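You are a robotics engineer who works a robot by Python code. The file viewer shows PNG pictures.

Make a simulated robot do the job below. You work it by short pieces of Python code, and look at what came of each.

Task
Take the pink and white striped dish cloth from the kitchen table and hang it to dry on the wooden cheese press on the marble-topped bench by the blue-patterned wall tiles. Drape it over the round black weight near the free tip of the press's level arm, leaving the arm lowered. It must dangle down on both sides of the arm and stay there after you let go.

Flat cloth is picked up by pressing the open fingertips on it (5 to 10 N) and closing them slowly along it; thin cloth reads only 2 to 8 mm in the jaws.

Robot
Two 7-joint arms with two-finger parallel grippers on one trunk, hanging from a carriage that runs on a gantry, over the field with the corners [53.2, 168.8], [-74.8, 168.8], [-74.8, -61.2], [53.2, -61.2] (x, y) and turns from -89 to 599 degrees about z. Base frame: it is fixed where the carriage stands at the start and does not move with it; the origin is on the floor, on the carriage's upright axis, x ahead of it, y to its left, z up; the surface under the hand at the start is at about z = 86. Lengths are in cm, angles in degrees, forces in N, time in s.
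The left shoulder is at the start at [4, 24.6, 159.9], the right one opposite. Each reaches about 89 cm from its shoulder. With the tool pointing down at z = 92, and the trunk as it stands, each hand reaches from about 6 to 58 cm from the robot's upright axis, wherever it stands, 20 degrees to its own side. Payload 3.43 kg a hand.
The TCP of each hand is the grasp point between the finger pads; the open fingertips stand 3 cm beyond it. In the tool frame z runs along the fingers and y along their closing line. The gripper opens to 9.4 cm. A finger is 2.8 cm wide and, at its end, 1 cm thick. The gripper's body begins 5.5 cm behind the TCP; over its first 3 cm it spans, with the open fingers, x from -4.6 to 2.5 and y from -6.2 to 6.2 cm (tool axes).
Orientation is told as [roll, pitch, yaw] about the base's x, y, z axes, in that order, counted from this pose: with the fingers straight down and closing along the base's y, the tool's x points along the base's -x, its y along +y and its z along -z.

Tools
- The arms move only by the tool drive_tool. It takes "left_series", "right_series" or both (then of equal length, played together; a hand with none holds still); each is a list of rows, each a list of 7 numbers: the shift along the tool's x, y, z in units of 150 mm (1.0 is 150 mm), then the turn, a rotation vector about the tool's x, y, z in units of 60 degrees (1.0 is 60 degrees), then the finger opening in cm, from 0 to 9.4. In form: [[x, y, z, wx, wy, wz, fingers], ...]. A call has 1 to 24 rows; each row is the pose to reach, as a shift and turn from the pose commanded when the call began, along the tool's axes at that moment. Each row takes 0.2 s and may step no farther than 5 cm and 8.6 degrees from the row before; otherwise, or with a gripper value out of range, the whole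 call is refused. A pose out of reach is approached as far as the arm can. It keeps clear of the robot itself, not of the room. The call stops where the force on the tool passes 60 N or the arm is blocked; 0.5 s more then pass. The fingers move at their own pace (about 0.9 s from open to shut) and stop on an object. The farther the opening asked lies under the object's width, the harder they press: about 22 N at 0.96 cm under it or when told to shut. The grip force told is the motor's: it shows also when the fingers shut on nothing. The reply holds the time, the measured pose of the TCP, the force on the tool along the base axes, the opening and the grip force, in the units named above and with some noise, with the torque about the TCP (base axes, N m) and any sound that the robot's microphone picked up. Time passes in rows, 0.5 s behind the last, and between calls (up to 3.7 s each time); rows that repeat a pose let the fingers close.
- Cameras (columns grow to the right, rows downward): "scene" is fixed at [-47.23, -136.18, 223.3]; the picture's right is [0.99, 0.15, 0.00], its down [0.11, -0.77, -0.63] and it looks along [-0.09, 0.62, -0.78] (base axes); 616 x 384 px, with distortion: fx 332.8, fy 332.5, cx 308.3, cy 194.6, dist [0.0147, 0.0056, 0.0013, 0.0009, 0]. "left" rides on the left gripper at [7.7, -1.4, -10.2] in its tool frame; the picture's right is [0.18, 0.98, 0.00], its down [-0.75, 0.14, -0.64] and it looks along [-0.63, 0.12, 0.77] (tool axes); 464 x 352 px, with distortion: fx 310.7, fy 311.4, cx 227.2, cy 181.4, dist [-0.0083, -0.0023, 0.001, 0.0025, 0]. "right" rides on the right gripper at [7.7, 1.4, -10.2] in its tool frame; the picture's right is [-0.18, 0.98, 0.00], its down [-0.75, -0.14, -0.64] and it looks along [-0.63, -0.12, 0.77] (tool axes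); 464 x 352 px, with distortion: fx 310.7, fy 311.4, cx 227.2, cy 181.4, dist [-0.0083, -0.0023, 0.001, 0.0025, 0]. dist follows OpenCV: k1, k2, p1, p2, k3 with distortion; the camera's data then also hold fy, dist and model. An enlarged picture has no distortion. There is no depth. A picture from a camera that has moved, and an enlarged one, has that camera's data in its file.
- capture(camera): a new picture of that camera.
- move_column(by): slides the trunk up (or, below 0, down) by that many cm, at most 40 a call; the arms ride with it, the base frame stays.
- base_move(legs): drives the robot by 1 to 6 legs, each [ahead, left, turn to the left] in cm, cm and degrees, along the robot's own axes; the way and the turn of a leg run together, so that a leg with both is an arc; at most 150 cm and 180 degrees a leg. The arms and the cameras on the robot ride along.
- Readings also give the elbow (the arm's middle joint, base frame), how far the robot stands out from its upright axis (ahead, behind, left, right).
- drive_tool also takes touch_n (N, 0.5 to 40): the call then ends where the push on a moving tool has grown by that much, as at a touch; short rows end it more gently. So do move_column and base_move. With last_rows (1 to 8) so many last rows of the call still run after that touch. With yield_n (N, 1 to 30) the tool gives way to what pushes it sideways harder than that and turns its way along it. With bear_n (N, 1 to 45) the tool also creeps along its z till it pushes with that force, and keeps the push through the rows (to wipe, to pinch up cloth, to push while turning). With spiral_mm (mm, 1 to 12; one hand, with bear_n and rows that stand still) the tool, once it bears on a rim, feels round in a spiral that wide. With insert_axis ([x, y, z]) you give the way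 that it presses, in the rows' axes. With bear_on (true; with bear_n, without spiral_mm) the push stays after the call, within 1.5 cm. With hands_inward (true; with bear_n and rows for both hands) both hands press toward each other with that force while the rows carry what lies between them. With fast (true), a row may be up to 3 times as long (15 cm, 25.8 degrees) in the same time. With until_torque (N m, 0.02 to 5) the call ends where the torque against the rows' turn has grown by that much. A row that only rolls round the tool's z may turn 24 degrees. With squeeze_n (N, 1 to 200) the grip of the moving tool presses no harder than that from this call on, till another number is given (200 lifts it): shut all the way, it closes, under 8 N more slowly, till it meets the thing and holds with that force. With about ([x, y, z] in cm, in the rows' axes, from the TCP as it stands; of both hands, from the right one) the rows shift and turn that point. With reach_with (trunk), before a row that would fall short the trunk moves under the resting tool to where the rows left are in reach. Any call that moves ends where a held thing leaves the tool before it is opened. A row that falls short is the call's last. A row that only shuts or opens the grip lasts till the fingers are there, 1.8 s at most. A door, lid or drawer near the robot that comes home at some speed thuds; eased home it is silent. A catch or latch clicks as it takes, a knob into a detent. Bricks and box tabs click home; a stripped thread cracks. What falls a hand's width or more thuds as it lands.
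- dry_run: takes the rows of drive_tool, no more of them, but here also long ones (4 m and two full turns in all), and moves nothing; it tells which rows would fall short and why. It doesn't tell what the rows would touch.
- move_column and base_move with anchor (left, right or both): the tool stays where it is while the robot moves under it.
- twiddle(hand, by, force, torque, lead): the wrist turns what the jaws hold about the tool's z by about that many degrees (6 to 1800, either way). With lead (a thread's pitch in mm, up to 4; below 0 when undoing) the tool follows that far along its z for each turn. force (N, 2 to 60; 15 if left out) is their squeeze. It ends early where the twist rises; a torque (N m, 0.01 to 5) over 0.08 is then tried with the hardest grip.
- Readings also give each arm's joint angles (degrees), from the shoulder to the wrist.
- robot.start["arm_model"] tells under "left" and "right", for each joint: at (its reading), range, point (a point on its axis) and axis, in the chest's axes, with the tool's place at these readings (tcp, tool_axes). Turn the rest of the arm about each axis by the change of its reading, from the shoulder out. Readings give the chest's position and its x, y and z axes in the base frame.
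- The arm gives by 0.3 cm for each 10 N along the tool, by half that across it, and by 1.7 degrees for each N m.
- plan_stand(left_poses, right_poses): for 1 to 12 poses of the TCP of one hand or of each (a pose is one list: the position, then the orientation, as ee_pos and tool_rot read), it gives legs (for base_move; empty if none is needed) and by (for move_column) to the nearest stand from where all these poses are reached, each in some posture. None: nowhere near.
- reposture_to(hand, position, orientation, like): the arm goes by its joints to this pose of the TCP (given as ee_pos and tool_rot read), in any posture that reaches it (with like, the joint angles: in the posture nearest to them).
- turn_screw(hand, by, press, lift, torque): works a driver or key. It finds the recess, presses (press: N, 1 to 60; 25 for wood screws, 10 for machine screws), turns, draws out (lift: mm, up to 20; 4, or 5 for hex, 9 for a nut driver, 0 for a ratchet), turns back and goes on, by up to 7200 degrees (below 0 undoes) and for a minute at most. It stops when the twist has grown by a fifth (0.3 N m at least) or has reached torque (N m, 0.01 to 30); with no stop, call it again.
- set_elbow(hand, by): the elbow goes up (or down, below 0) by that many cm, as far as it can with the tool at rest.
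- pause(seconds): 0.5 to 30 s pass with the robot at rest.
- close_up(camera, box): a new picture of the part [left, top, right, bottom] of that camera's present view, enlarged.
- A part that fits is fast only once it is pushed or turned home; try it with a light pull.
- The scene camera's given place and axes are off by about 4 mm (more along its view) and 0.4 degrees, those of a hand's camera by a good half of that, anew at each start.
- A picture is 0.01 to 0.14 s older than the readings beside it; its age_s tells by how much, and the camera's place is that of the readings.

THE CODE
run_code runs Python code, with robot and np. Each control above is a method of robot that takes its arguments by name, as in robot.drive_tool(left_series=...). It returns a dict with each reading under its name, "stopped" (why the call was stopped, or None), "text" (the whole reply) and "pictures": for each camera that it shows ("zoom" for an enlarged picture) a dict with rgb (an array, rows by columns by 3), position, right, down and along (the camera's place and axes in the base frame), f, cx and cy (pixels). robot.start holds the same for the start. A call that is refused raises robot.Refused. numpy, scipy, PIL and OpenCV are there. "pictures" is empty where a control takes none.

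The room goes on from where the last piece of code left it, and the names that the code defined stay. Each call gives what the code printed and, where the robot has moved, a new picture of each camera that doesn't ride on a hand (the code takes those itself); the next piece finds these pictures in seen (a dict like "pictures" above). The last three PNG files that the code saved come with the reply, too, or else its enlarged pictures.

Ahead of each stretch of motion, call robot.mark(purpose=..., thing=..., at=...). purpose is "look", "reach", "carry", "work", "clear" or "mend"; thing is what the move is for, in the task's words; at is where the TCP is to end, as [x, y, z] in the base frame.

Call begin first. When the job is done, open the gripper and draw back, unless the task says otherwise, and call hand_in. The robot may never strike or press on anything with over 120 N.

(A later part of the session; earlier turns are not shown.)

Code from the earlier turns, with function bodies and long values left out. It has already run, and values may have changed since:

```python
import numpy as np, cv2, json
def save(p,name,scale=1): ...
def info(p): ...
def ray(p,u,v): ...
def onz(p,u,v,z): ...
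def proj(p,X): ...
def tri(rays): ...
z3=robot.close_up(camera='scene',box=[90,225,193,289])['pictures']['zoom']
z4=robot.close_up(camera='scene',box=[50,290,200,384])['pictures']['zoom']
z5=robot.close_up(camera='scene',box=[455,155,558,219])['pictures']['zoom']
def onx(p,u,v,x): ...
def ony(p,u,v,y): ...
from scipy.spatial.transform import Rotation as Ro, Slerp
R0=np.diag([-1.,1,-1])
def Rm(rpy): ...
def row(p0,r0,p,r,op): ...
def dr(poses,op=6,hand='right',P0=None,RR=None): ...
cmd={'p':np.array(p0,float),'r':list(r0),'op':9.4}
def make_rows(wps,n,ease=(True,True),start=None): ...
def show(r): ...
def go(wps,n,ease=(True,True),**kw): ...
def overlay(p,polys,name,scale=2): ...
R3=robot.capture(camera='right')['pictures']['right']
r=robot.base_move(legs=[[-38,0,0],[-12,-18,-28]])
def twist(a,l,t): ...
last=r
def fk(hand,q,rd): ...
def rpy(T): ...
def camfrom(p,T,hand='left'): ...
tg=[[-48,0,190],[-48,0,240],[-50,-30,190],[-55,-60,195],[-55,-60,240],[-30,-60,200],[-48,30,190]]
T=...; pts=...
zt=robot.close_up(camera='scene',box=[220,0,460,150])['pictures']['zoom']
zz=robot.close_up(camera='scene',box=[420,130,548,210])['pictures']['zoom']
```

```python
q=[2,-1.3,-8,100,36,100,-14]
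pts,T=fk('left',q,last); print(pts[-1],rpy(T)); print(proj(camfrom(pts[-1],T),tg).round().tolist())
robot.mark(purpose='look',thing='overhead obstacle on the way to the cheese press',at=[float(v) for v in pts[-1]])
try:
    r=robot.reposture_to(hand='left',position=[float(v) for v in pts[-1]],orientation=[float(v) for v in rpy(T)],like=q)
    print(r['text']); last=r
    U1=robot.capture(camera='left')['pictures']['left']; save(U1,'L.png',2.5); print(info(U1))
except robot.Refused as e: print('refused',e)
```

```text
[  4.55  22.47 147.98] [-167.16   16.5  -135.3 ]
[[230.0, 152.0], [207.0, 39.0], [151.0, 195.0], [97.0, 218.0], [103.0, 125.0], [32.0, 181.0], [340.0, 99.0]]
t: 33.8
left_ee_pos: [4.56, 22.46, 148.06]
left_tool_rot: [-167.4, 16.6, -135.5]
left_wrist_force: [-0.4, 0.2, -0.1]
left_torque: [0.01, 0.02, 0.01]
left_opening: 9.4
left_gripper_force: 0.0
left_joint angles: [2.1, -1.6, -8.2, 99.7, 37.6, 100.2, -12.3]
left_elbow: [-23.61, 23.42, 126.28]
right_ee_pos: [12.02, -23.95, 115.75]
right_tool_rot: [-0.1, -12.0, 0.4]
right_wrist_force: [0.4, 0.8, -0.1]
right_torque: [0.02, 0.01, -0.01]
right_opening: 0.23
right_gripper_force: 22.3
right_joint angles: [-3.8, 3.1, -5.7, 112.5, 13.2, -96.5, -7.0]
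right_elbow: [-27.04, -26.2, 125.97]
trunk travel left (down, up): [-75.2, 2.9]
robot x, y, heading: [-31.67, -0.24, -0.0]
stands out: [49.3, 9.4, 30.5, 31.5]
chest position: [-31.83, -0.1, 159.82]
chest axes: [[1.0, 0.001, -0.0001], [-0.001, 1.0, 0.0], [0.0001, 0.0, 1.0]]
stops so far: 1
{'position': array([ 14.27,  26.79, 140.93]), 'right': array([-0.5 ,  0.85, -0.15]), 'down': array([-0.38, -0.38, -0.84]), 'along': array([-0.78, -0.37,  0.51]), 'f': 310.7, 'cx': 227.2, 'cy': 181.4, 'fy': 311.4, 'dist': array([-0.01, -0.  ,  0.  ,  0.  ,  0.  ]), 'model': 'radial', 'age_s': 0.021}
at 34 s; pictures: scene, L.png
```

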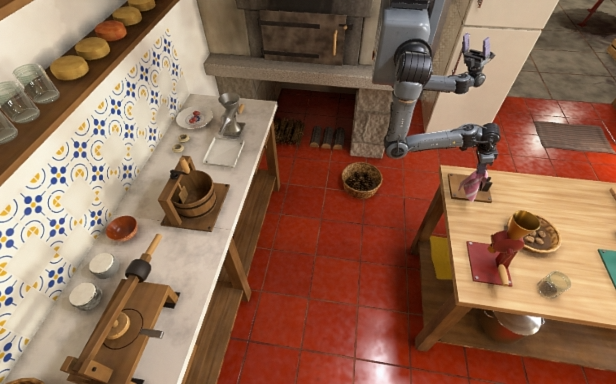

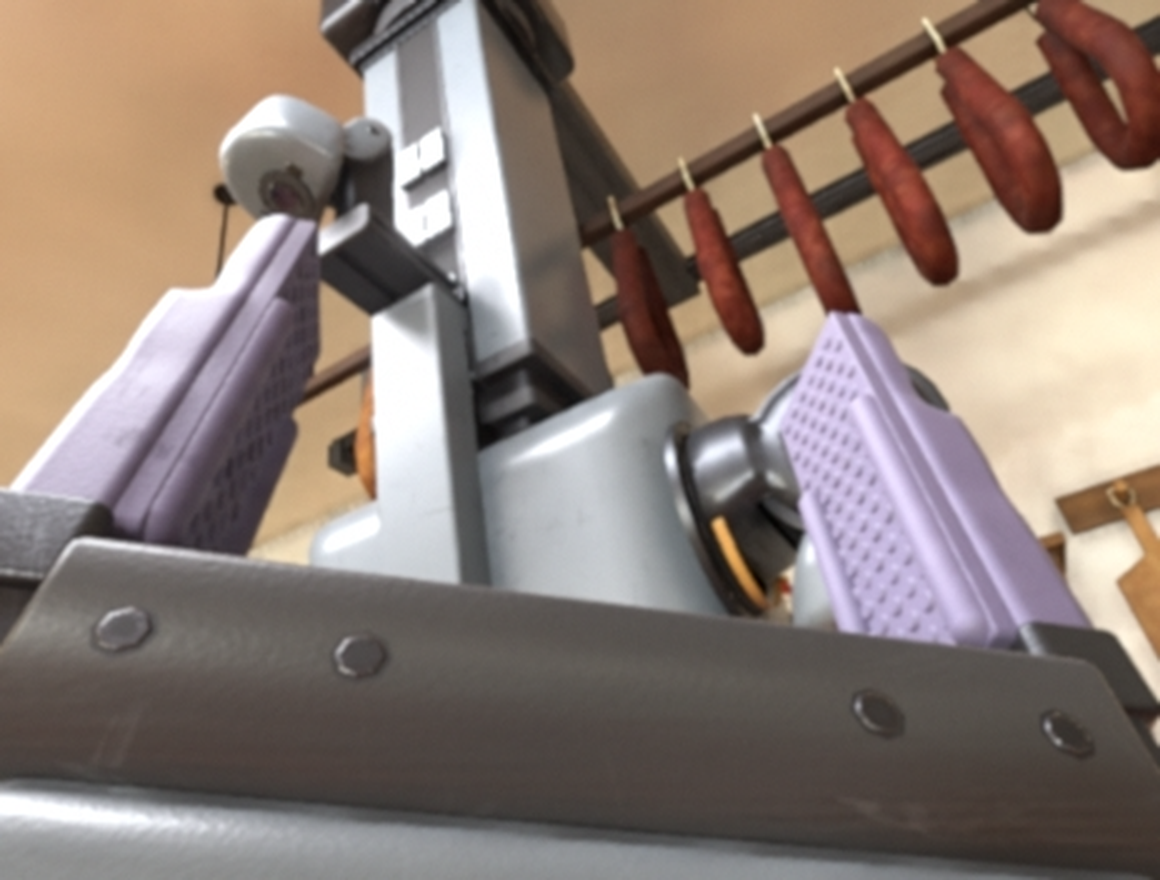

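```python
k=2.5
for x in (-44,-47,-50,-53):
    print('x',x,'pole',[onx(U1,u/k,v/k,x).round(1).tolist() for u,v in((1010,8),(850,85),(590,232),(365,357),(305,390))])
    print('   bottoms',[onx(U1,u/k,v/k,x).round(1).tolist() for u,v in((1135,165),(1040,230),(943,283),(750,352),(372,498))],'hanger',onx(U1,224/k,195/k,x),onx(U1,219/k,272/k,x))
a=robot.close_up(camera='left',box=[60,50,220,230])['pictures']['zoom']; save(a,'a.png',2.5)
b=robot.close_up(camera='left',box=[220,0,464,185])['pictures']['zoom']; save(b,'b.png',2.5)
```

```text
x -44 pole [[-44.0, 50.0, 204.1], [-44.0, 35.9, 205.4], [-44.0, 6.7, 205.1], [-44.0, -26.2, 205.3], [-44.0, -36.7, 205.5]]
   bottoms [[-44.0, 49.8, 182.7], [-44.0, 42.3, 180.8], [-44.0, 34.7, 180.0], [-44.0, 18.6, 181.6], [-44.0, -25.6, 184.8]] hanger [-44.   -58.5  259.85] [-44.   -57.42 240.2 ]
x -47 pole [[-47.0, 51.2, 207.3], [-47.0, 36.4, 208.7], [-47.0, 5.6, 208.4], [-47.0, -29.0, 208.7], [-47.0, -40.0, 208.8]]
   bottoms [[-47.0, 51.0, 184.8], [-47.0, 43.1, 182.9], [-47.0, 35.1, 182.0], [-47.0, 18.2, 183.7], [-47.0, -28.3, 187.1]] hanger [-47.   -62.89 265.97] [-47.   -61.75 245.31]
x -50 pole [[-50.0, 52.4, 210.6], [-50.0, 36.8, 212.0], [-50.0, 4.6, 211.8], [-50.0, -31.7, 212.0], [-50.0, -43.2, 212.1]]
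   bottoms [[-50.0, 52.2, 187.0], [-50.0, 43.9, 184.9], [-50.0, 35.5, 184.0], [-50.0, 17.8, 185.8], [-50.0, -31.0, 189.3]] hanger [-50.   -67.28 272.1 ] [-50.   -66.09 250.42]
x -53 pole [[-53.0, 53.6, 213.8], [-53.0, 37.3, 215.4], [-53.0, 3.6, 215.1], [-53.0, -34.4, 215.3], [-53.0, -46.5, 215.5]]
   bottoms [[-53.0, 53.4, 189.1], [-53.0, 44.7, 187.0], [-53.0, 35.9, 186.0], [-53.0, 17.4, 187.9], [-53.0, -33.7, 191.6]] hanger [-53.   -71.67 278.22] [-53.   -70.42 255.53]
at 34 s; pictures: a.png, b.png
```

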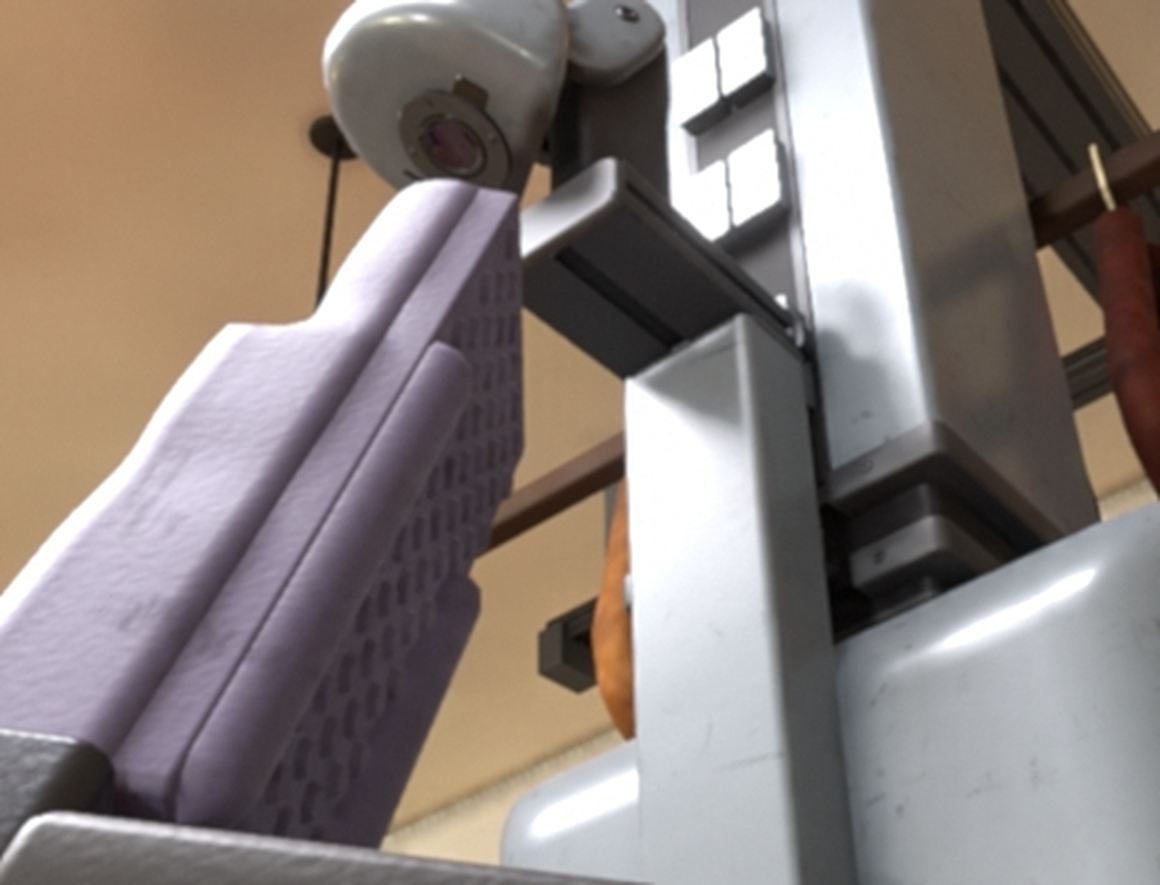

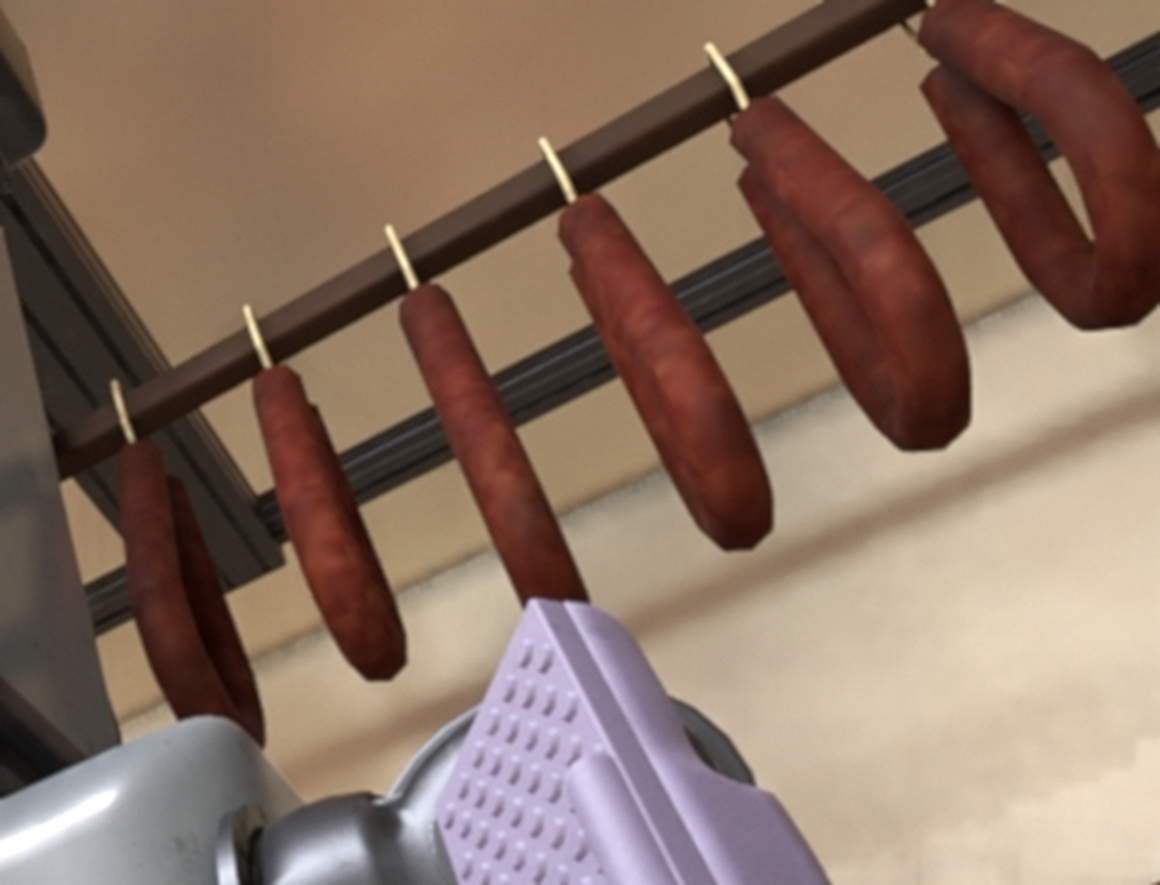

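```python
print('ceiling at wall',[onx(b,u/2.5,v/2.5,-159).round(1).tolist() for u,v in((270,660),(600,497),(810,405),(1020,298))])
for z in (255,260,265,270): print(z,'rose',onz(a,335/2.5,140/2.5,z))
R4=robot.capture(camera='right')['pictures']['right']; save(R4,'R.png',2)
zz2=robot.close_up(camera='scene',box=[430,110,532,174])['pictures']['zoom']; save(zz2,'z.png',2)
def torobot(p,r,st):
    # pose wanted when robot stands at st -> equivalent pose at the present stand
    Rz=Ro.from_euler('z',-st[2],degrees=True).as_matrix()
    cur=last['robot x, y, heading']; Rc=Ro.from_euler('z',cur[2],degrees=True).as_matrix()
    return Rc@Rz@(np.array(p,float)-[st[0],st[1],0])+[cur[0],cur[1],0], rpy(Rc@Rz@Rm(r))
def tcp_of(tip,r): return np.array(tip,float)-3*Rm(r)[:,2]
P0=np.array(last['right_ee_pos']); RR=last['right_tool_rot']
for st in ((-30,-60,-88),(-33,-60,-88)):
  for tl in (30,40,50):
    W=[([-80,-97,116],[-25,-8,-90]),([-106,-89,118],[-tl,0,-90]),([-119,-89,117],[-tl,0,-90]),([-125,-89,112],[-tl,0,-90]),([-124,-89,120],[-tl,0,-90]),([-105,-89,124],[-tl,0,-90])]
    print(st,tl,dr([torobot(tcp_of(p,r_),r_,st) for p,r_ in W],0,P0=P0,RR=RR))
```

```text
ceiling at wall [[-159.0, -11.4, 272.4], [-159.0, 37.9, 273.6], [-159.0, 64.7, 272.5], [-159.0, 89.7, 273.6]]
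255 rose [-41.8  -54.86 255.  ]
260 rose [-44.26 -58.44 260.  ]
265 rose [-46.72 -62.02 265.  ]
270 rose [-49.17 -65.6  270.  ]
(-30, -60, -88) 30 right hand would fall short: row 4 (row 4: the arm is stretched; short by 0.4 cm and 0.0 degrees; another posture of the arm reaches the last pose; with reach_with the robot looks for a place from which the rows are in reach)
(-30, -60, -88) 40 every row is in reach
(-30, -60, -88) 50 every row is in reach
(-33, -60, -88) 30 every row is in reach
(-33, -60, -88) 40 every row is in reach
(-33, -60, -88) 50 every row is in reach
at 34 s; pictures: scene, R.png, z.png
```

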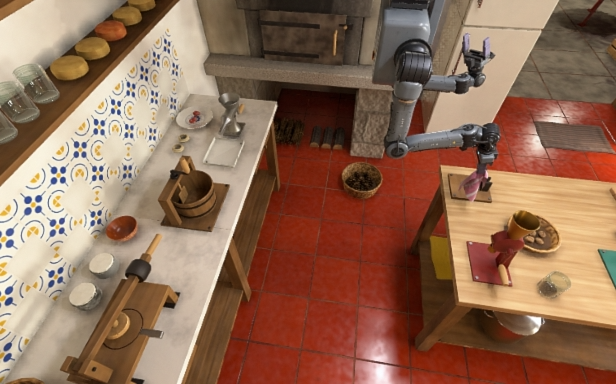

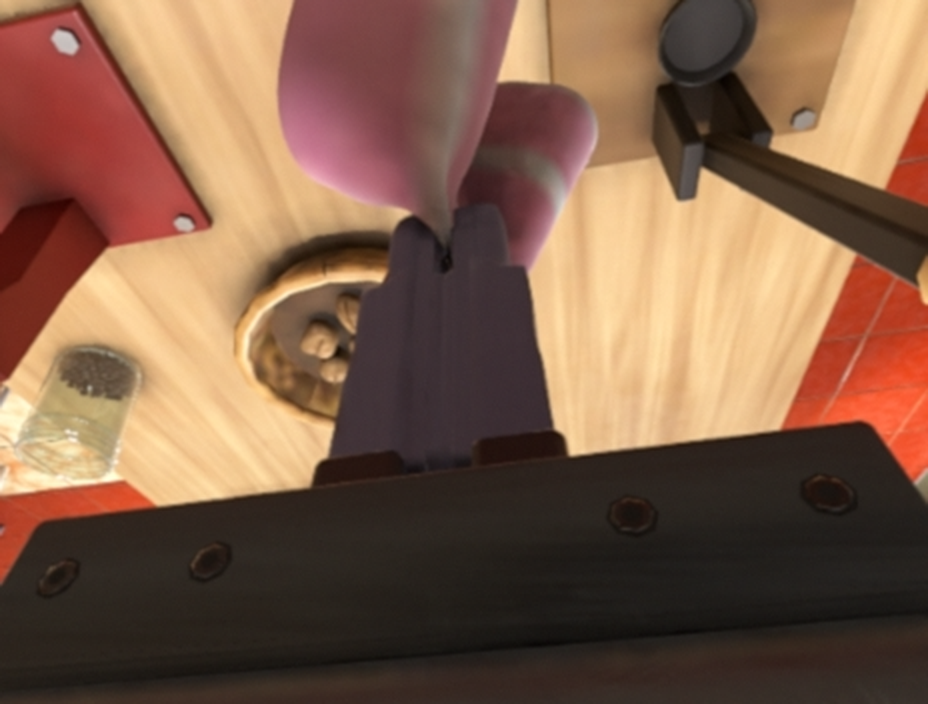

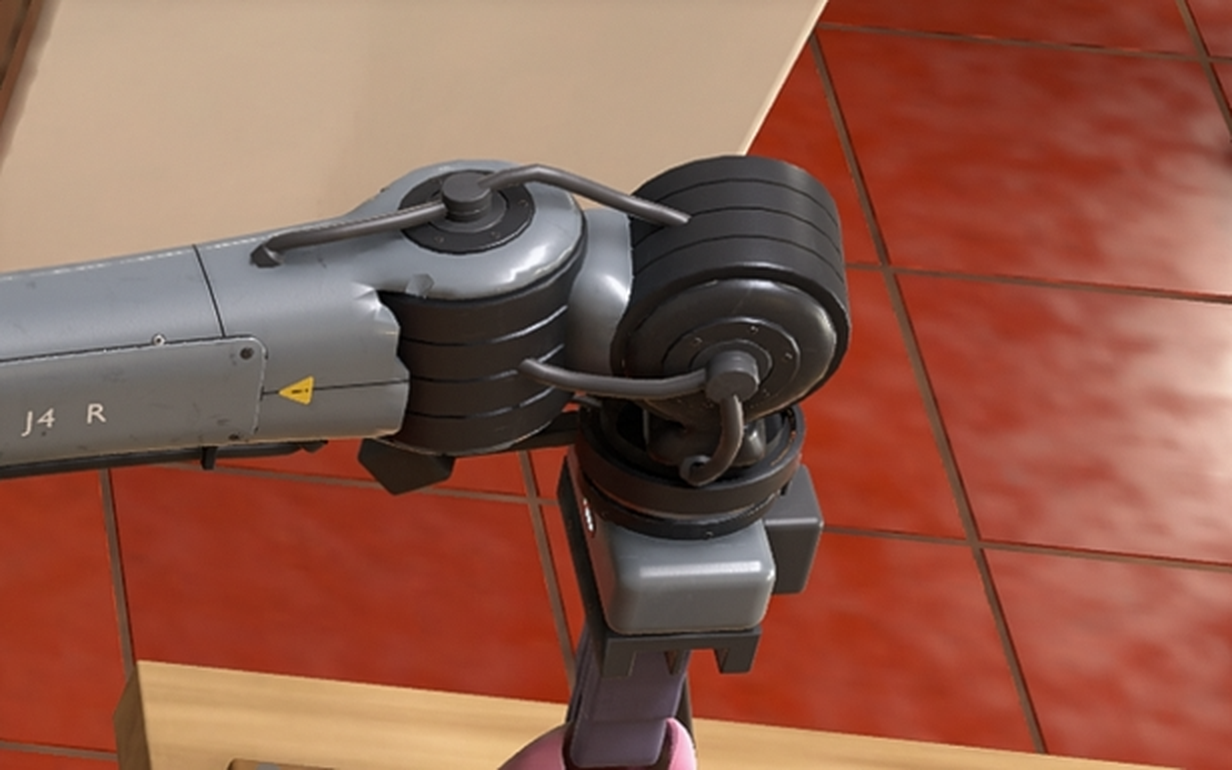

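```python
print('lever base',tri([ray(R4,713/2,150/2),ray(z5,380/2,318/2)]), 'cup',onz(R4,706/2,38/2,89))
for y in (-9.5,-10.2,-11): print('lever',ony(R4,713/2,152/2,y),'handle start',ony(R4,925/2,250/2,y))
cx,cy=-31.8,-0.1
for w in (5,6,7,8,9):
    print(w,'FL',ony(U1,510/2.5,230/2.5,cy+w)-[cx,cy,0],'FR',ony(U1,385/2.5,170/2.5,cy-w)-[cx,cy,0],'BL',ony(U1,600/2.5,335/2.5,cy+w)-[cx,cy,0])
for q in (last['left_joint angles'],[2.1,-1.6,-8.2,116,37.6,92,-12.3],[-8,-1.6,-8.2,125,37.6,85,-12.3]):
    pts,T=fk('left',q,last); print(np.array(pts)[3:],rpy(T))
```

```text
lever base (array([26.99, -9.36, 91.93]), [0.54, 0.54]) cup [20.94 -9.92 89.  ]
lever [26.66 -9.5  91.69] handle start [ 18.1   -9.5  109.98]
lever [ 25.35 -10.2   93.46] handle start [ 17.25 -10.2  110.76]
lever [ 23.84 -11.    95.48] handle start [ 16.28 -11.   111.65]
5 FL [  3.34   5.   193.22] FR [  7.75  -5.   204.63] BL [-12.92   5.   191.8 ]
6 FL [  5.29   6.   190.83] FR [  6.54  -6.   206.62] BL [-10.22   6.   189.47]
7 FL [  7.24   7.   188.44] FR [  5.34  -7.   208.62] BL [ -7.53   7.   187.15]
8 FL [  9.19   8.   186.05] FR [  4.14  -8.   210.62] BL [ -4.83   8.   184.82]
9 FL [ 11.15   9.   183.66] FR [  2.94  -9.   212.62] BL [ -2.14   9.   182.5 ]
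[[-23.53  23.14 126.1 ]
 [  4.53  19.16 128.93]
 [ 11.21  23.04 130.1 ]
 [  9.28  22.84 135.25]
 [  4.55  22.33 147.88]] [-167.36   16.47 -135.57]
[[-23.53  23.14 126.1 ]
 [  2.64  19.61 136.76]
 [  8.73  23.62 139.59]
 [  6.02  24.   144.36]
 [ -0.64  24.93 156.07]] [-156.14   18.53 -133.7 ]
[[-29.51  23.13 125.87]
 [ -3.1   19.98 136.05]
 [  3.02  24.08 138.66]
 [  0.94  24.9  143.69]
 [ -4.17  26.92 156.02]] [-158.27   10.48 -136.11]
at 34 s; pictures: none, as the robot has not moved
```

```python
c=robot.close_up(camera='left',box=[110,0,300,144])['pictures']['zoom']; save(c,'c.png',2.5)
for z in (235,245,255,265):
    print(z,'beam',[onz(b,u/2.5,v/2.5,z).round(1).tolist() for u,v in((35,160),(283,545),(283,567),(228,588),(25,290),(125,555))])
    print('   carriage',[(onz(U1,u/2.5,v/2.5,z)-[cx,cy,0]).round(1).tolist() for u,v in((322,25),(573,70),(552,88))],'rail end',onz(a,560/2.5,670/2.5,z))
```

```text
235 beam [[-46.2, 7.9, 235.0], [-94.2, 7.2, 235.0], [-97.1, 6.1, 235.0], [-96.3, 0.5, 235.0], [-54.9, 1.9, 235.0], [-85.5, -5.4, 235.0]]
   carriage [[9.3, -12.3, 235.0], [-13.5, 9.2, 235.0], [-14.1, 5.6, 235.0]] rail end [-94.35 -80.4  235.  ]
245 beam [[-52.7, 5.9, 245.0], [-105.8, 5.2, 245.0], [-109.0, 3.9, 245.0], [-108.0, -2.3, 245.0], [-62.2, -0.7, 245.0], [-96.1, -8.8, 245.0]]
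   carriage [[5.4, -16.5, 245.0], [-19.9, 7.3, 245.0], [-20.5, 3.4, 245.0]] rail end [-105.9  -91.8  245. ]
255 beam [[-59.1, 3.9, 255.0], [-117.3, 3.1, 255.0], [-120.8, 1.7, 255.0], [-119.8, -5.1, 255.0], [-69.6, -3.4, 255.0], [-106.7, -12.2, 255.0]]
   carriage [[1.5, -20.6, 255.0], [-26.2, 5.4, 255.0], [-26.9, 1.1, 255.0]] rail end [-117.45 -103.19  255.  ]
265 beam [[-65.5, 1.9, 265.0], [-128.9, 1.0, 265.0], [-132.7, -0.6, 265.0], [-131.6, -7.9, 265.0], [-76.9, -6.0, 265.0], [-117.3, -15.7, 265.0]]
   carriage [[-2.4, -24.8, 265.0], [-32.6, 3.6, 265.0], [-33.3, -1.1, 265.0]] rail end [-129.   -114.58  265.  ]
at 34 s; pictures: c.png
```

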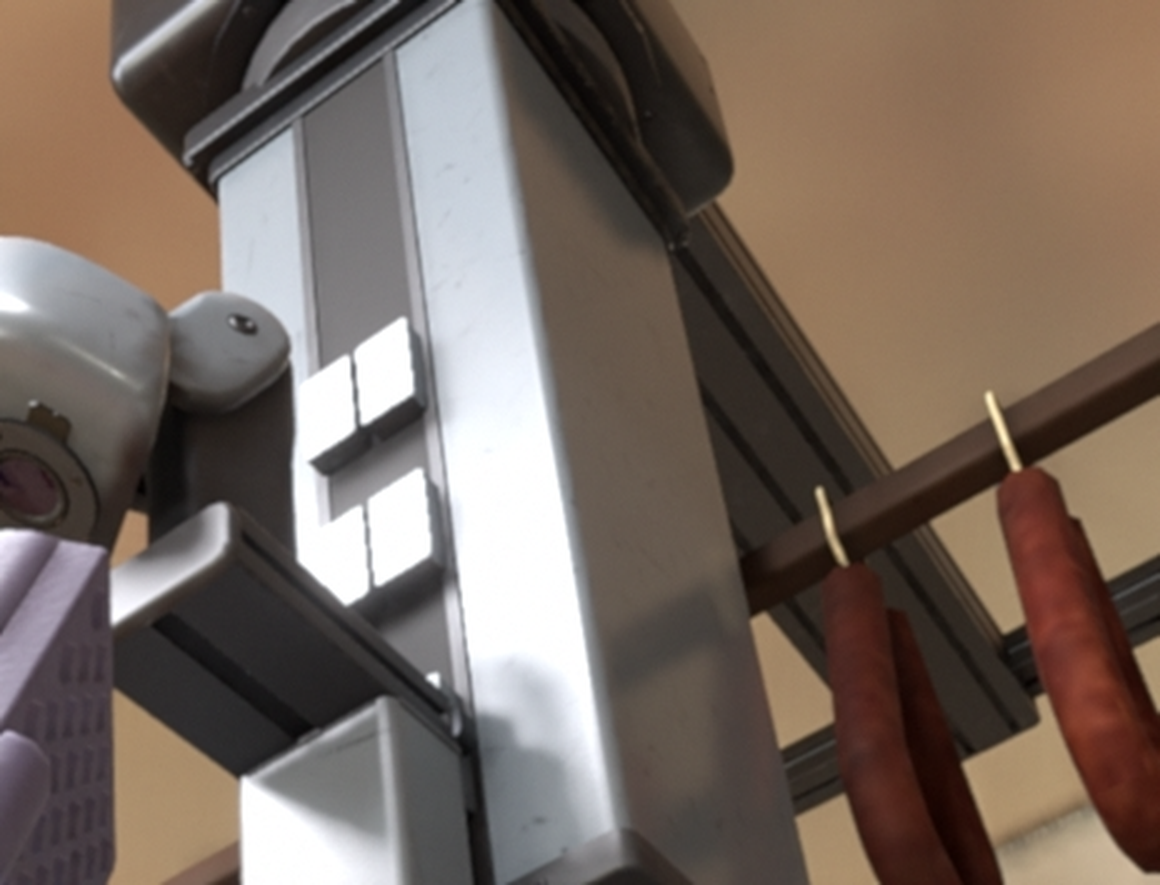

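```python
q=list(last['left_joint angles']); q[3]=116; q[5]=92
pts,T=fk('left',q,last)
stl={'p':np.array(last['left_ee_pos']),'r':last['left_tool_rot'],'op':9.4}
rows=make_rows([(pts[-1],rpy(T),9.4)],5,start=stl)
t=robot.dry_run(left_series=rows)['text']; print(t)
def leg(a,b):
    th=np.radians(b[2]-a[2]); h=np.radians(a[2])
    d=np.array([[np.cos(h),np.sin(h)],[-np.sin(h),np.cos(h)]])@(np.array(b[:2])-a[:2])
    if abs(th)>1e-4:
        s=np.sin(th)/th; c=(1-np.cos(th))/th; d=np.linalg.solve([[s,-c],[c,s]],d)
    return [float(d[0]),float(d[1]),float(b[2]-a[2])]
W=[last['robot x, y, heading'],[-27,-3,-22],[-26.5,-16,-52],[-28,-38,-76],[-33,-55,-88]]
legs=[leg(np.array(W[i],float),W[i+1]) for i in range(4)]; print(np.array(legs))
if 'every row' in t:
    robot.mark(purpose='mend',thing='free hand clear of the nutcracker lever for the way round the sausage pole',at=[float(v) for v in pts[-1]])
    r=robot.drive_tool(left_series=rows); print(r['stopped'],r['left_ee_pos'],r['left_joint angles'],r['left_elbow'])
    if not r['stopped']:
        robot.mark(purpose='carry',thing='pink and white striped dish cloth',at=[-55,-99.5,116])
        r=robot.base_move(legs=legs); show(r); last=r
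zz=robot.close_up(camera='scene',box=[200,200,420,384])['pictures']['zoom']; save(zz,'z.png',2)
U2=robot.capture(camera='left')['pictures']['left']; save(U2,'L.png',2)
```

```text
max step 2.5 cm 2.8 deg
every row is in reach
[[  5.14  -1.83 -22.  ]
 [  8.32 -10.2  -30.  ]
 [ 19.26 -11.07 -24.  ]
 [ 16.17  -7.33 -12.  ]]
None [-0.73, 25.01, 155.8] [1.7, -2.0, -8.0, 115.9, 37.8, 92.3, -11.6] [-23.49, 22.97, 126.38]
{'stopped': None, 't': 41.3, 'right_ee_pos': [-55.2, -100.06, 115.82], 'right_tool_rot': [0.0, -11.9, -87.5], 'right_wrist_force': [0.1, -0.4, -0.3], 'right_torque': [-0.01, 0.01, 0.01], 'right_opening': 0.23, 'right_gripper_force': 21.8, 'right_joint angles': [-3.8, 3.1, -5.6, 112.5, 13.1, -96.5, -7.1], 'right_elbow': [-58.66, -61.05, 125.79], 'robot x, y, heading': [-33.23, -55.25, -87.8], 'chest position': [-32.86, -55.37, 159.84]}
at 42 s; pictures: scene, z.png, L.png
```

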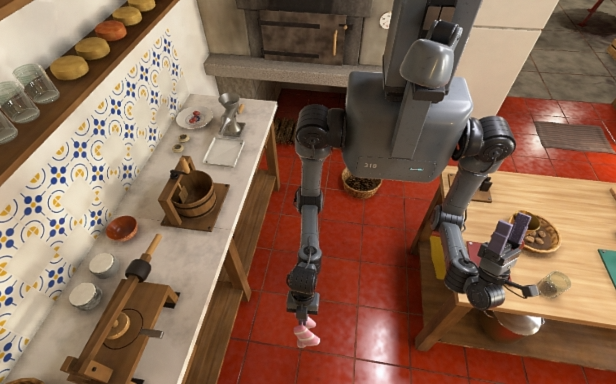

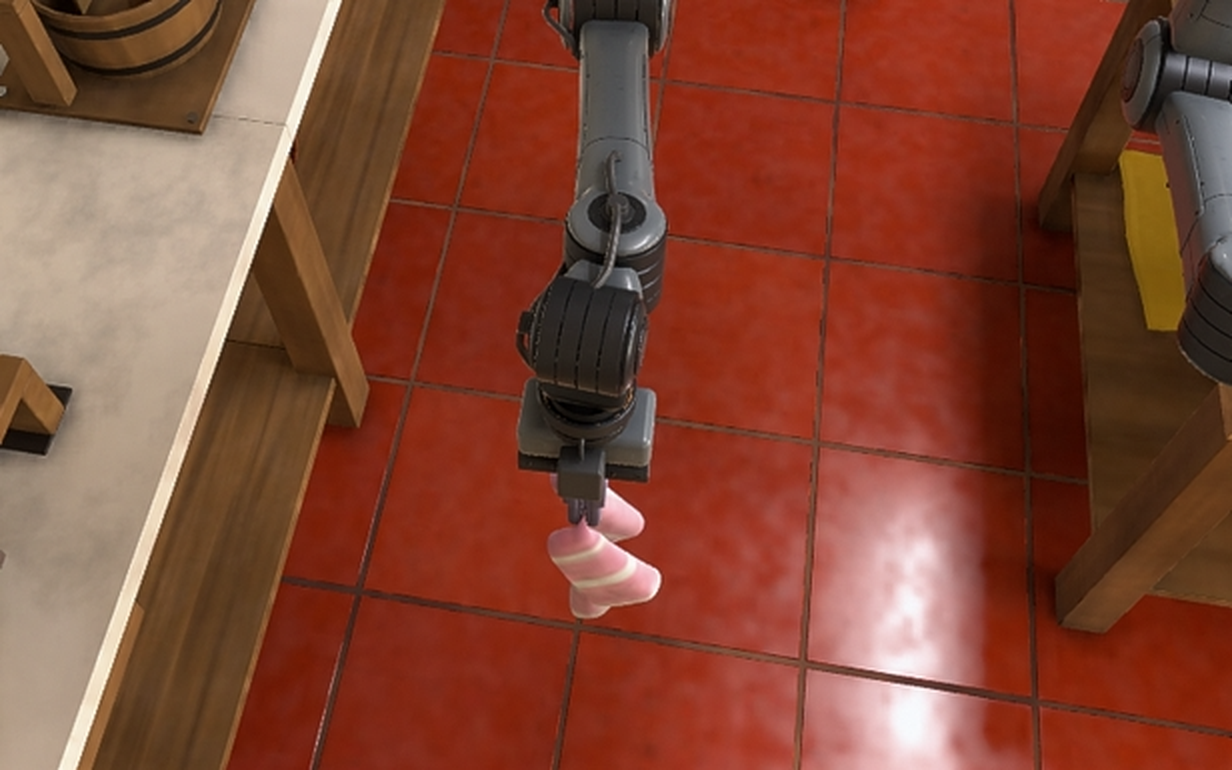

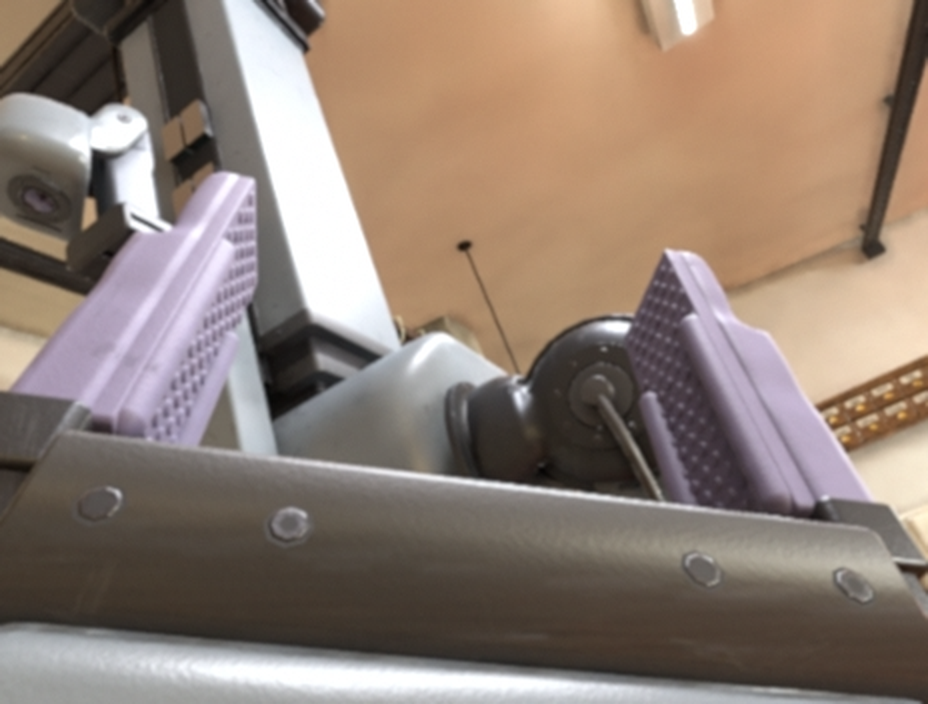

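```python
cmd.update(p=np.array(last['right_ee_pos'],float),r=list(last['right_tool_rot']),op=0)
zc=robot.close_up(camera='scene',box=[255,295,357,359])['pictures']['zoom']
A=Rm(cmd['r']); tip=cmd['p']+3*A[:,2]
overlay(zc,[[tip+A@np.array([x,y,0]) for x,y in((-1.4,-1.1),(1.4,-1.1),(1.4,1.1),(-1.4,1.1))]],'o.png')
P0=cmd['p']; RR=cmd['r']
for dz in (0,6,12):
  for tl in (25,35,45,55):
    W=[([-80,-97,117],[-22,-8,-90]),([-104,-89,119],[-tl,0,-90]),([-119,-89,117],[-tl,0,-90]),([-127,-89,111],[-tl,0,-90]),([-126,-89,120],[-tl,0,-90]),([-105,-89,124],[-tl,0,-90])]
    print(dz,tl,dr([(tcp_of(p,r_)+[0,0,dz],r_) for p,r_ in W],0,P0=P0,RR=RR)[:170])
```

```text
0 25 right hand would fall short: row 4, 5 (row 4: the arm is stretched; short by 3.1 cm and 0.0 degrees; another posture of the arm reaches the last pose; with reach_with the
0 35 right hand would fall short: row 4 (row 4: the arm is stretched; short by 0.8 cm and 0.0 degrees; another posture of the arm reaches the last pose; with reach_with the ro
0 45 every row is in reach
0 55 every row is in reach
6 25 right hand would fall short: row 1, 2, 3, 4, 5, 6 (row 1: the arm would meet the robot's body; short by 18.4 cm and 16.0 degrees; another posture of the arm reaches the l
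6 35 right hand would fall short: row 1, 2, 3, 4, 5, 6 (row 1: the arm would meet the robot's body; short by 18.4 cm and 16.0 degrees; another posture of the arm reaches the l
6 45 right hand would fall short: row 1, 2, 3, 4, 5, 6 (row 1: the arm would meet the robot's body; short by 18.4 cm and 16.0 degrees; another posture of the arm reaches the l
6 55 right hand would fall short: row 1, 2, 3, 4, 5, 6 (row 1: the arm would meet the robot's body; short by 18.4 cm and 16.0 degrees; another posture of the arm reaches the l
12 25 right hand would fall short: row 1, 2, 3, 4, 5, 6 (row 1: the arm would meet the robot's body; short by 24.4 cm and 19.0 degrees; another posture of the arm reaches the l
12 35 right hand would fall short: row 1, 2, 3, 4, 5, 6 (row 1: the arm would meet the robot's body; short by 24.4 cm and 19.0 degrees; another posture of the arm reaches the l
12 45 right hand would fall short: row 1, 2, 3, 4, 5, 6 (row 1: the arm would meet the robot's body; short by 24.4 cm and 19.0 degrees; another posture of the arm reaches the l
12 55 right hand would fall short: row 1, 2, 3, 4, 5, 6 (row 1: the arm would meet the robot's body; short by 24.4 cm and 19.0 degrees; another posture of the arm reaches the l
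at 46 s; pictures: scene, o.png
```

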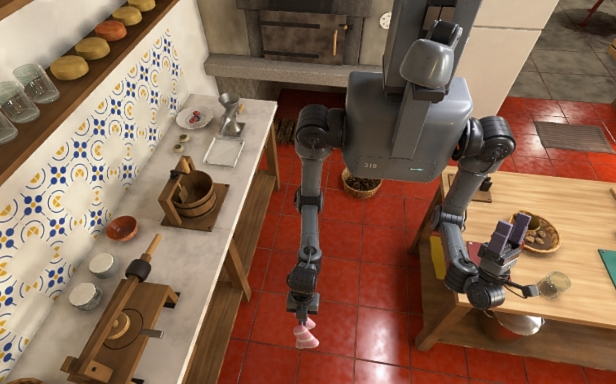

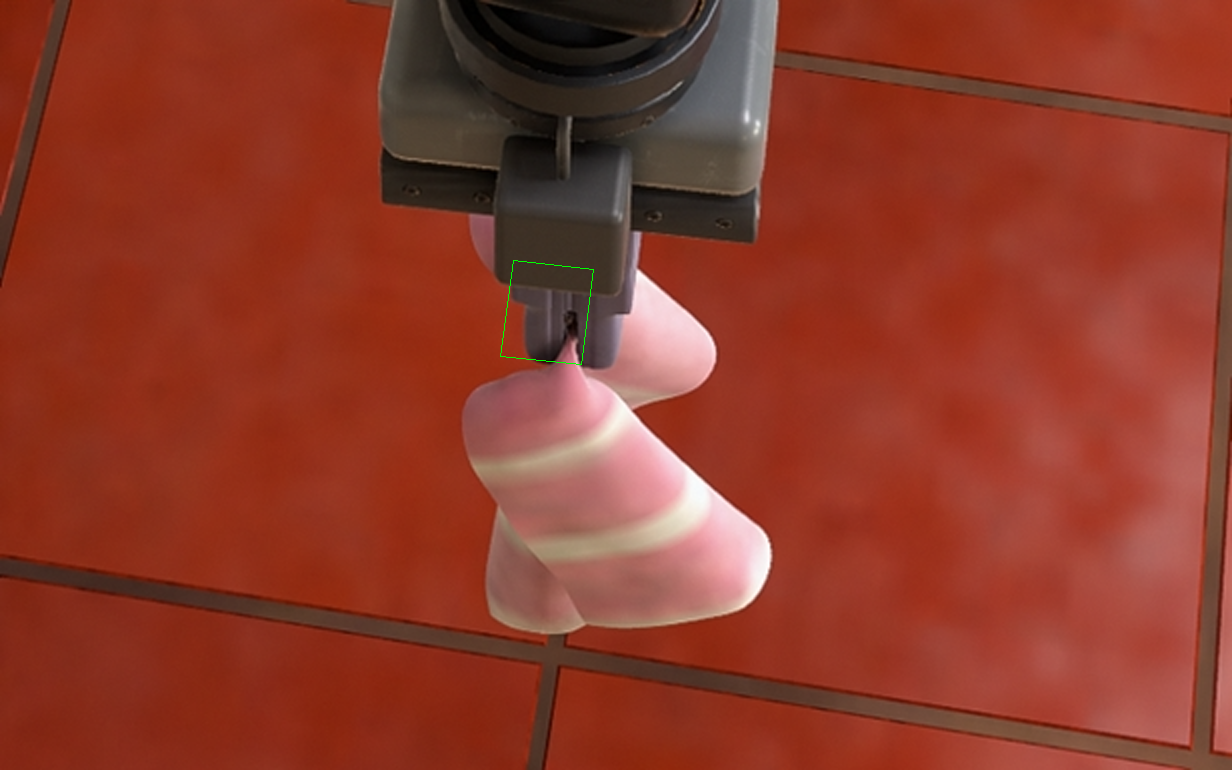

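```python
W=[([-80,-98,116.5],[-24,-8,-89]),([-104,-89.3,119],[-45,0,-90])]
wps=[(tcp_of(p,r_),r_,0) for p,r_ in W]
robot.mark(purpose='carry',thing='pink and white striped dish cloth',at=[float(v) for v in wps[-1][0]])
r=go(wps,20); last=r
R5=robot.capture(camera='right')['pictures']['right']; save(R5,'R.png',2.5)
zd=robot.close_up(camera='scene',box=[100,225,228,305])['pictures']['zoom']
def tipbox(r):
    A=Rm(r['right_tool_rot']); tip=np.array(r['right_ee_pos'])+3*A[:,2]
    return [tip+A@np.array([x,y,0]) for x,y in((-1.4,-1.1),(1.4,-1.1),(1.4,1.1),(-1.4,1.1))]
overlay(zd,[tipbox(r)],'o.png')
```

```text
max step 3.1 cm 3.1 deg
{'stopped': None, 't': 50.5, 'right_ee_pos': [-101.92, -89.54, 120.99], 'right_tool_rot': [-44.8, -0.2, -89.9], 'right_wrist_force': [0.4, -0.4, 0.6], 'right_torque': [0.02, -0.04, -0.05], 'right_opening': 0.23, 'right_gripper_force': 21.4, 'right_joint angles': [-22.6, 39.3, 23.9, 100.7, 7.6, -84.4, -14.6], 'right_elbow': [-80.17, -54.25, 135.18], "right joints allow a turn about the tool's z of": [360.0, -270.0], 'robot x, y, heading': [-33.04, -55.43, -87.8], 'chest position': [-32.92, -55.46, 159.97]}
at 51 s; pictures: scene, R.png, o.png
```

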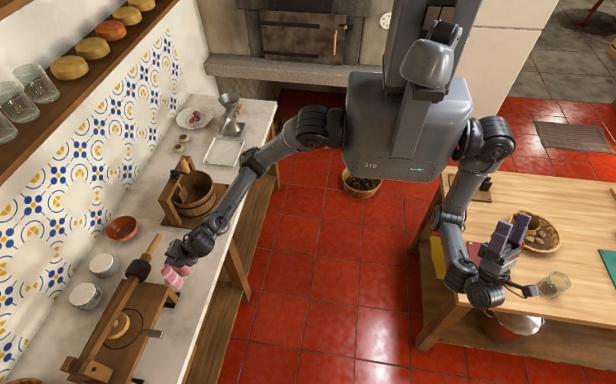

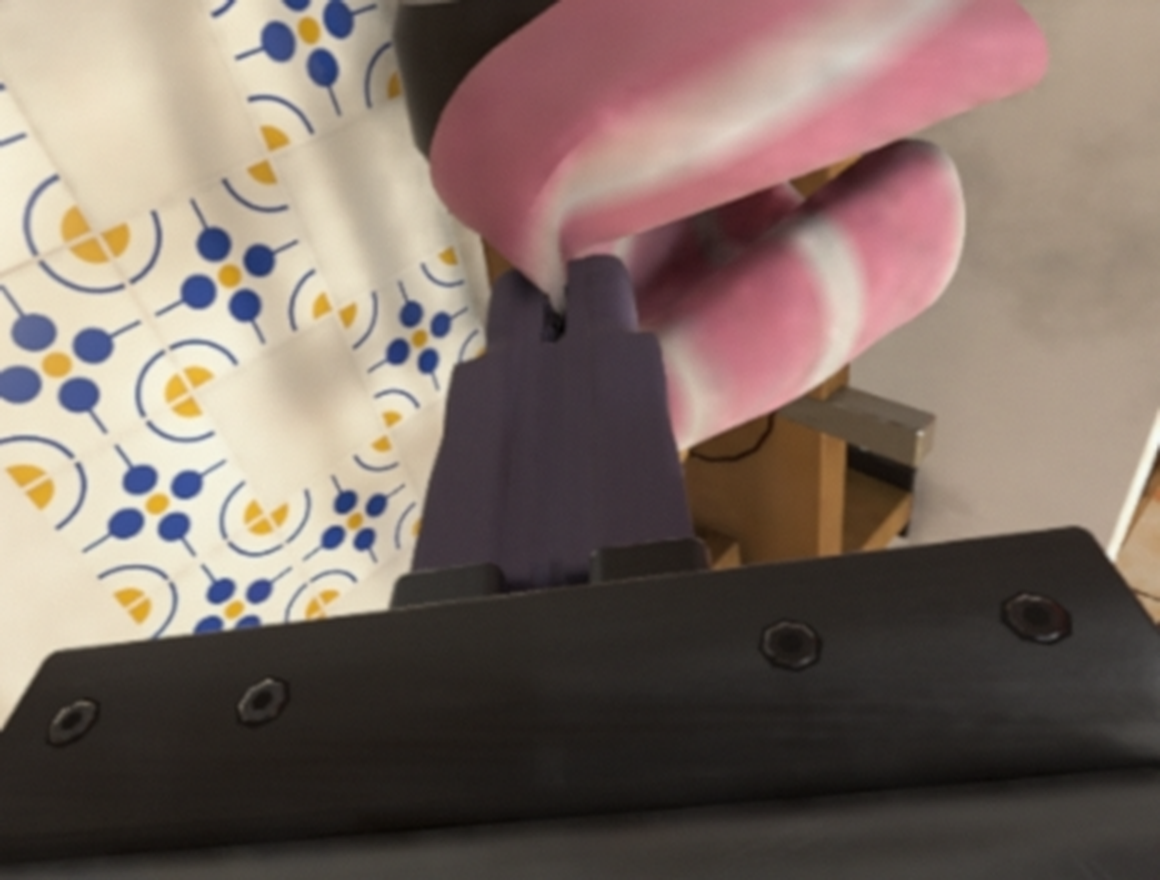

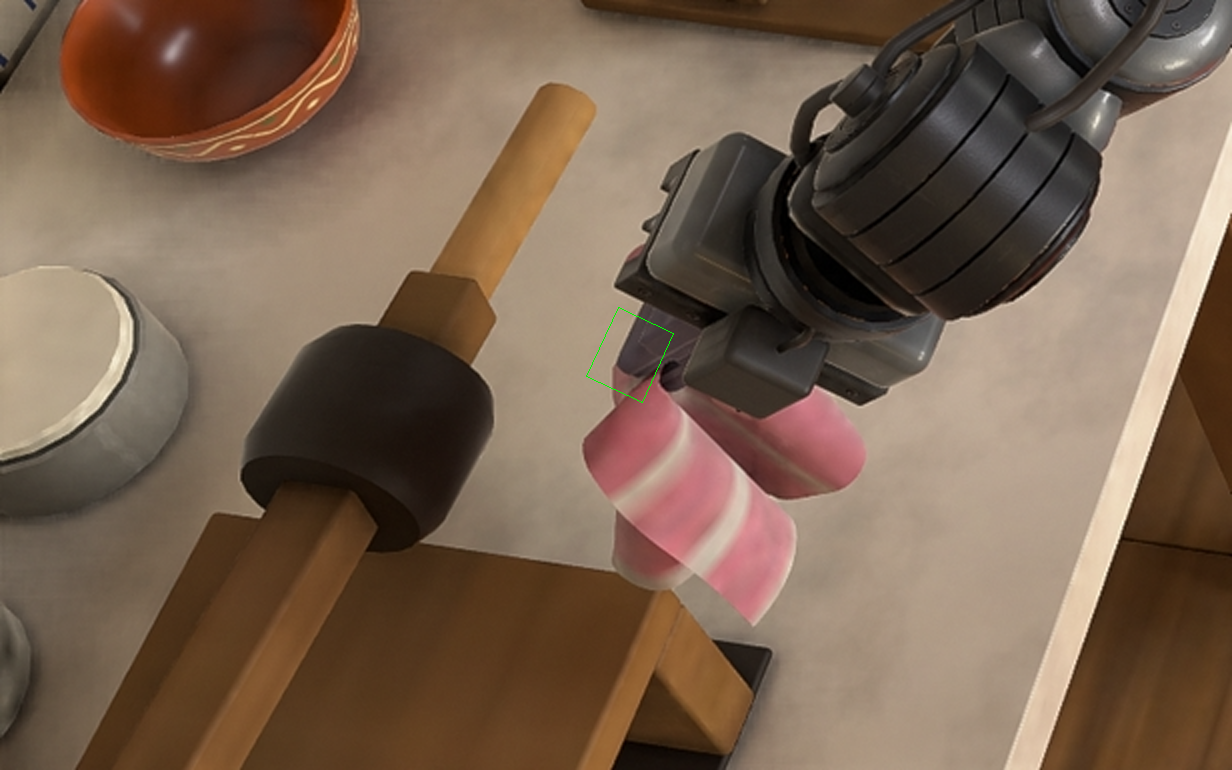

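```python
from scipy.optimize import least_squares
A1=Rm([0.0,-11.9,-87.5]); t1=np.array([-55.2,-100.06,115.82])+3*A1[:,2]
A2=Rm(r['right_tool_rot']); t2=np.array(r['right_ee_pos'])+3*A2[:,2]
obs=[(zc,t1+A1@[-1.4,0,-0.1],(571/2,365/2)),(zd,t2+A2@[-1.4,-1.1,-0.1],(617/2,368/2)),
     (z5,[36.58,-19.15,86.3],(621/2,611/2)),(z5,[54.75,-15.57,86.3],(1056/2,601/2)),(z5,[51.7,2.7,86.3],(866/2,269/2))]
def adj(p,x):
    Rr=Ro.from_rotvec(np.radians(x[:3])).as_matrix(); q=dict(p)
    for k_ in('right','down','along'): q[k_]=Rr@p[k_]
    q['position']=p['position']+x[3:]; return q
f=lambda x:np.concatenate([(proj(adj(p,x),X)[0]-uv)/2 for p,X,uv in obs]+[x[:3]/0.4,x[3:]/0.5])
sol=least_squares(f,np.zeros(6)); XC=sol.x; print(XC,sol.fun)
z3c,z4c,zdc=adj(z3,XC),adj(z4,XC),adj(zd,XC)
print('spout',tri([ray(z4c,920/2,341/2),ray(R5,917/2.5,432/2.5)]),tri([ray(z4c,897/2,393/2),ray(R5,934/2.5,414/2.5)]))
print('post base',tri([ray(z4c,521/2,652/2),ray(R5,738/2.5,542/2.5)]))
def cyl(c,rad,hl,slope,n=48):
    ax=np.array([0,np.cos(slope),-np.sin(slope)]); e1=np.array([1.,0,0]); e2=np.cross(e1,ax)
    th=np.linspace(0,2*np.pi,n,endpoint=False)
    return [np.array(c)+s*hl*ax+rad*(np.outer(np.cos(th),e1)+np.outer(np.sin(th),e2)) for s in(-1,1)]
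for z in (105,106,107,108,109):
    c=onz(z3c,575/2,548/2,z); o,d=ray(R5,403/2.5,80/2.5); ax=np.array([0,np.cos(.09),-np.sin(.09)]); n=np.cross(d,ax); n/=np.linalg.norm(n)
    ds=[]
    for uv in((462,490),(698,603)):
        o2,d2=ray(z3c,uv[0]/2,uv[1]/2); n2=np.cross(d2,ax); n2/=np.linalg.norm(n2); ds.append((c-o2)@n2)
    print(c,'hand cam radius',(c-o)@n,'scene radius',np.array(ds))
```

```text
[-0.09  0.14  0.29 -0.38  0.15  0.11] [-0.02 -1.17 -0.57  1.15  0.96  0.34 -1.08 -0.98  0.62  1.05 -0.24  0.34
  0.73 -0.77  0.3   0.22]
spout (array([-105.44, -107.09,   98.49]), [0.04, 0.04]) (array([-106.52, -108.63,   95.25]), [0.49, 0.49])
post base (array([-116.38, -121.41,   98.63]), [0.12, 0.12])
[-121.45  -88.8   105.  ] hand cam radius 4.4543650757973765 scene radius [ 3.85 -4.14]
[-120.83  -89.19  106.  ] hand cam radius 3.977138708712428 scene radius [ 3.82 -4.1 ]
[-120.21  -89.59  107.  ] hand cam radius 3.499912341627494 scene radius [ 3.79 -4.07]
[-119.58  -89.99  108.  ] hand cam radius 3.022685974542558 scene radius [ 3.75 -4.03]
[-118.96  -90.39  109.  ] hand cam radius 2.54545960745762 scene radius [ 3.72 -4.  ]
at 51 s; pictures: none, as the robot has not moved
```

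```python
C=np.array([-120.4,-89.3,106.3])
def wp(dx,dz,tl=45,op=0,dy=0.4):
    r_=[-tl,0,-90]; return (tcp_of(C+[dx,dy,dz],r_),r_,op)
wps=[wp(5,13.2),wp(-2,12.2),wp(-6,8.8),wp(-7.2,6.0)]
robot.mark(purpose='carry',thing='pink and white striped dish cloth',at=[float(v) for v in wps[-1][0]])
r=go(wps,22); last=r
def look():
    global Rn,zn
    Rn=robot.capture(camera='right')['pictures']['right']; overlay(Rn,cyl(C,3.95,3,0.09),'R.png',2)
    zn=adj(robot.close_up(camera='scene',box=[88,238,190,302])['pictures']['zoom'],XC); overlay(zn,[tipbox(last)]+cyl(C,3.95,3,0.09),'o.png')
look()
```

```text
max step 1.6 cm 0.0 deg
{'stopped': None, 't': 55.8, 'right_ee_pos': [-125.32, -89.04, 114.39], 'right_tool_rot': [-44.8, -0.2, -90.0], 'right_wrist_force': [0.0, 0.8, 0.7], 'right_torque': [-0.01, -0.02, -0.02], 'right_opening': 0.23, 'right_gripper_force': 22.0, 'right_joint angles': [17.0, 51.2, 17.6, 26.9, -0.6, -41.0, -28.3], 'right_elbow': [-83.97, -70.23, 141.27], "right joints allow a turn about the tool's z of": [260.0, -200.0], 'robot x, y, heading': [-33.05, -55.43, -87.8], 'chest position': [-32.92, -55.47, 159.97]}
at 56 s; pictures: scene, R.png, o.png
```

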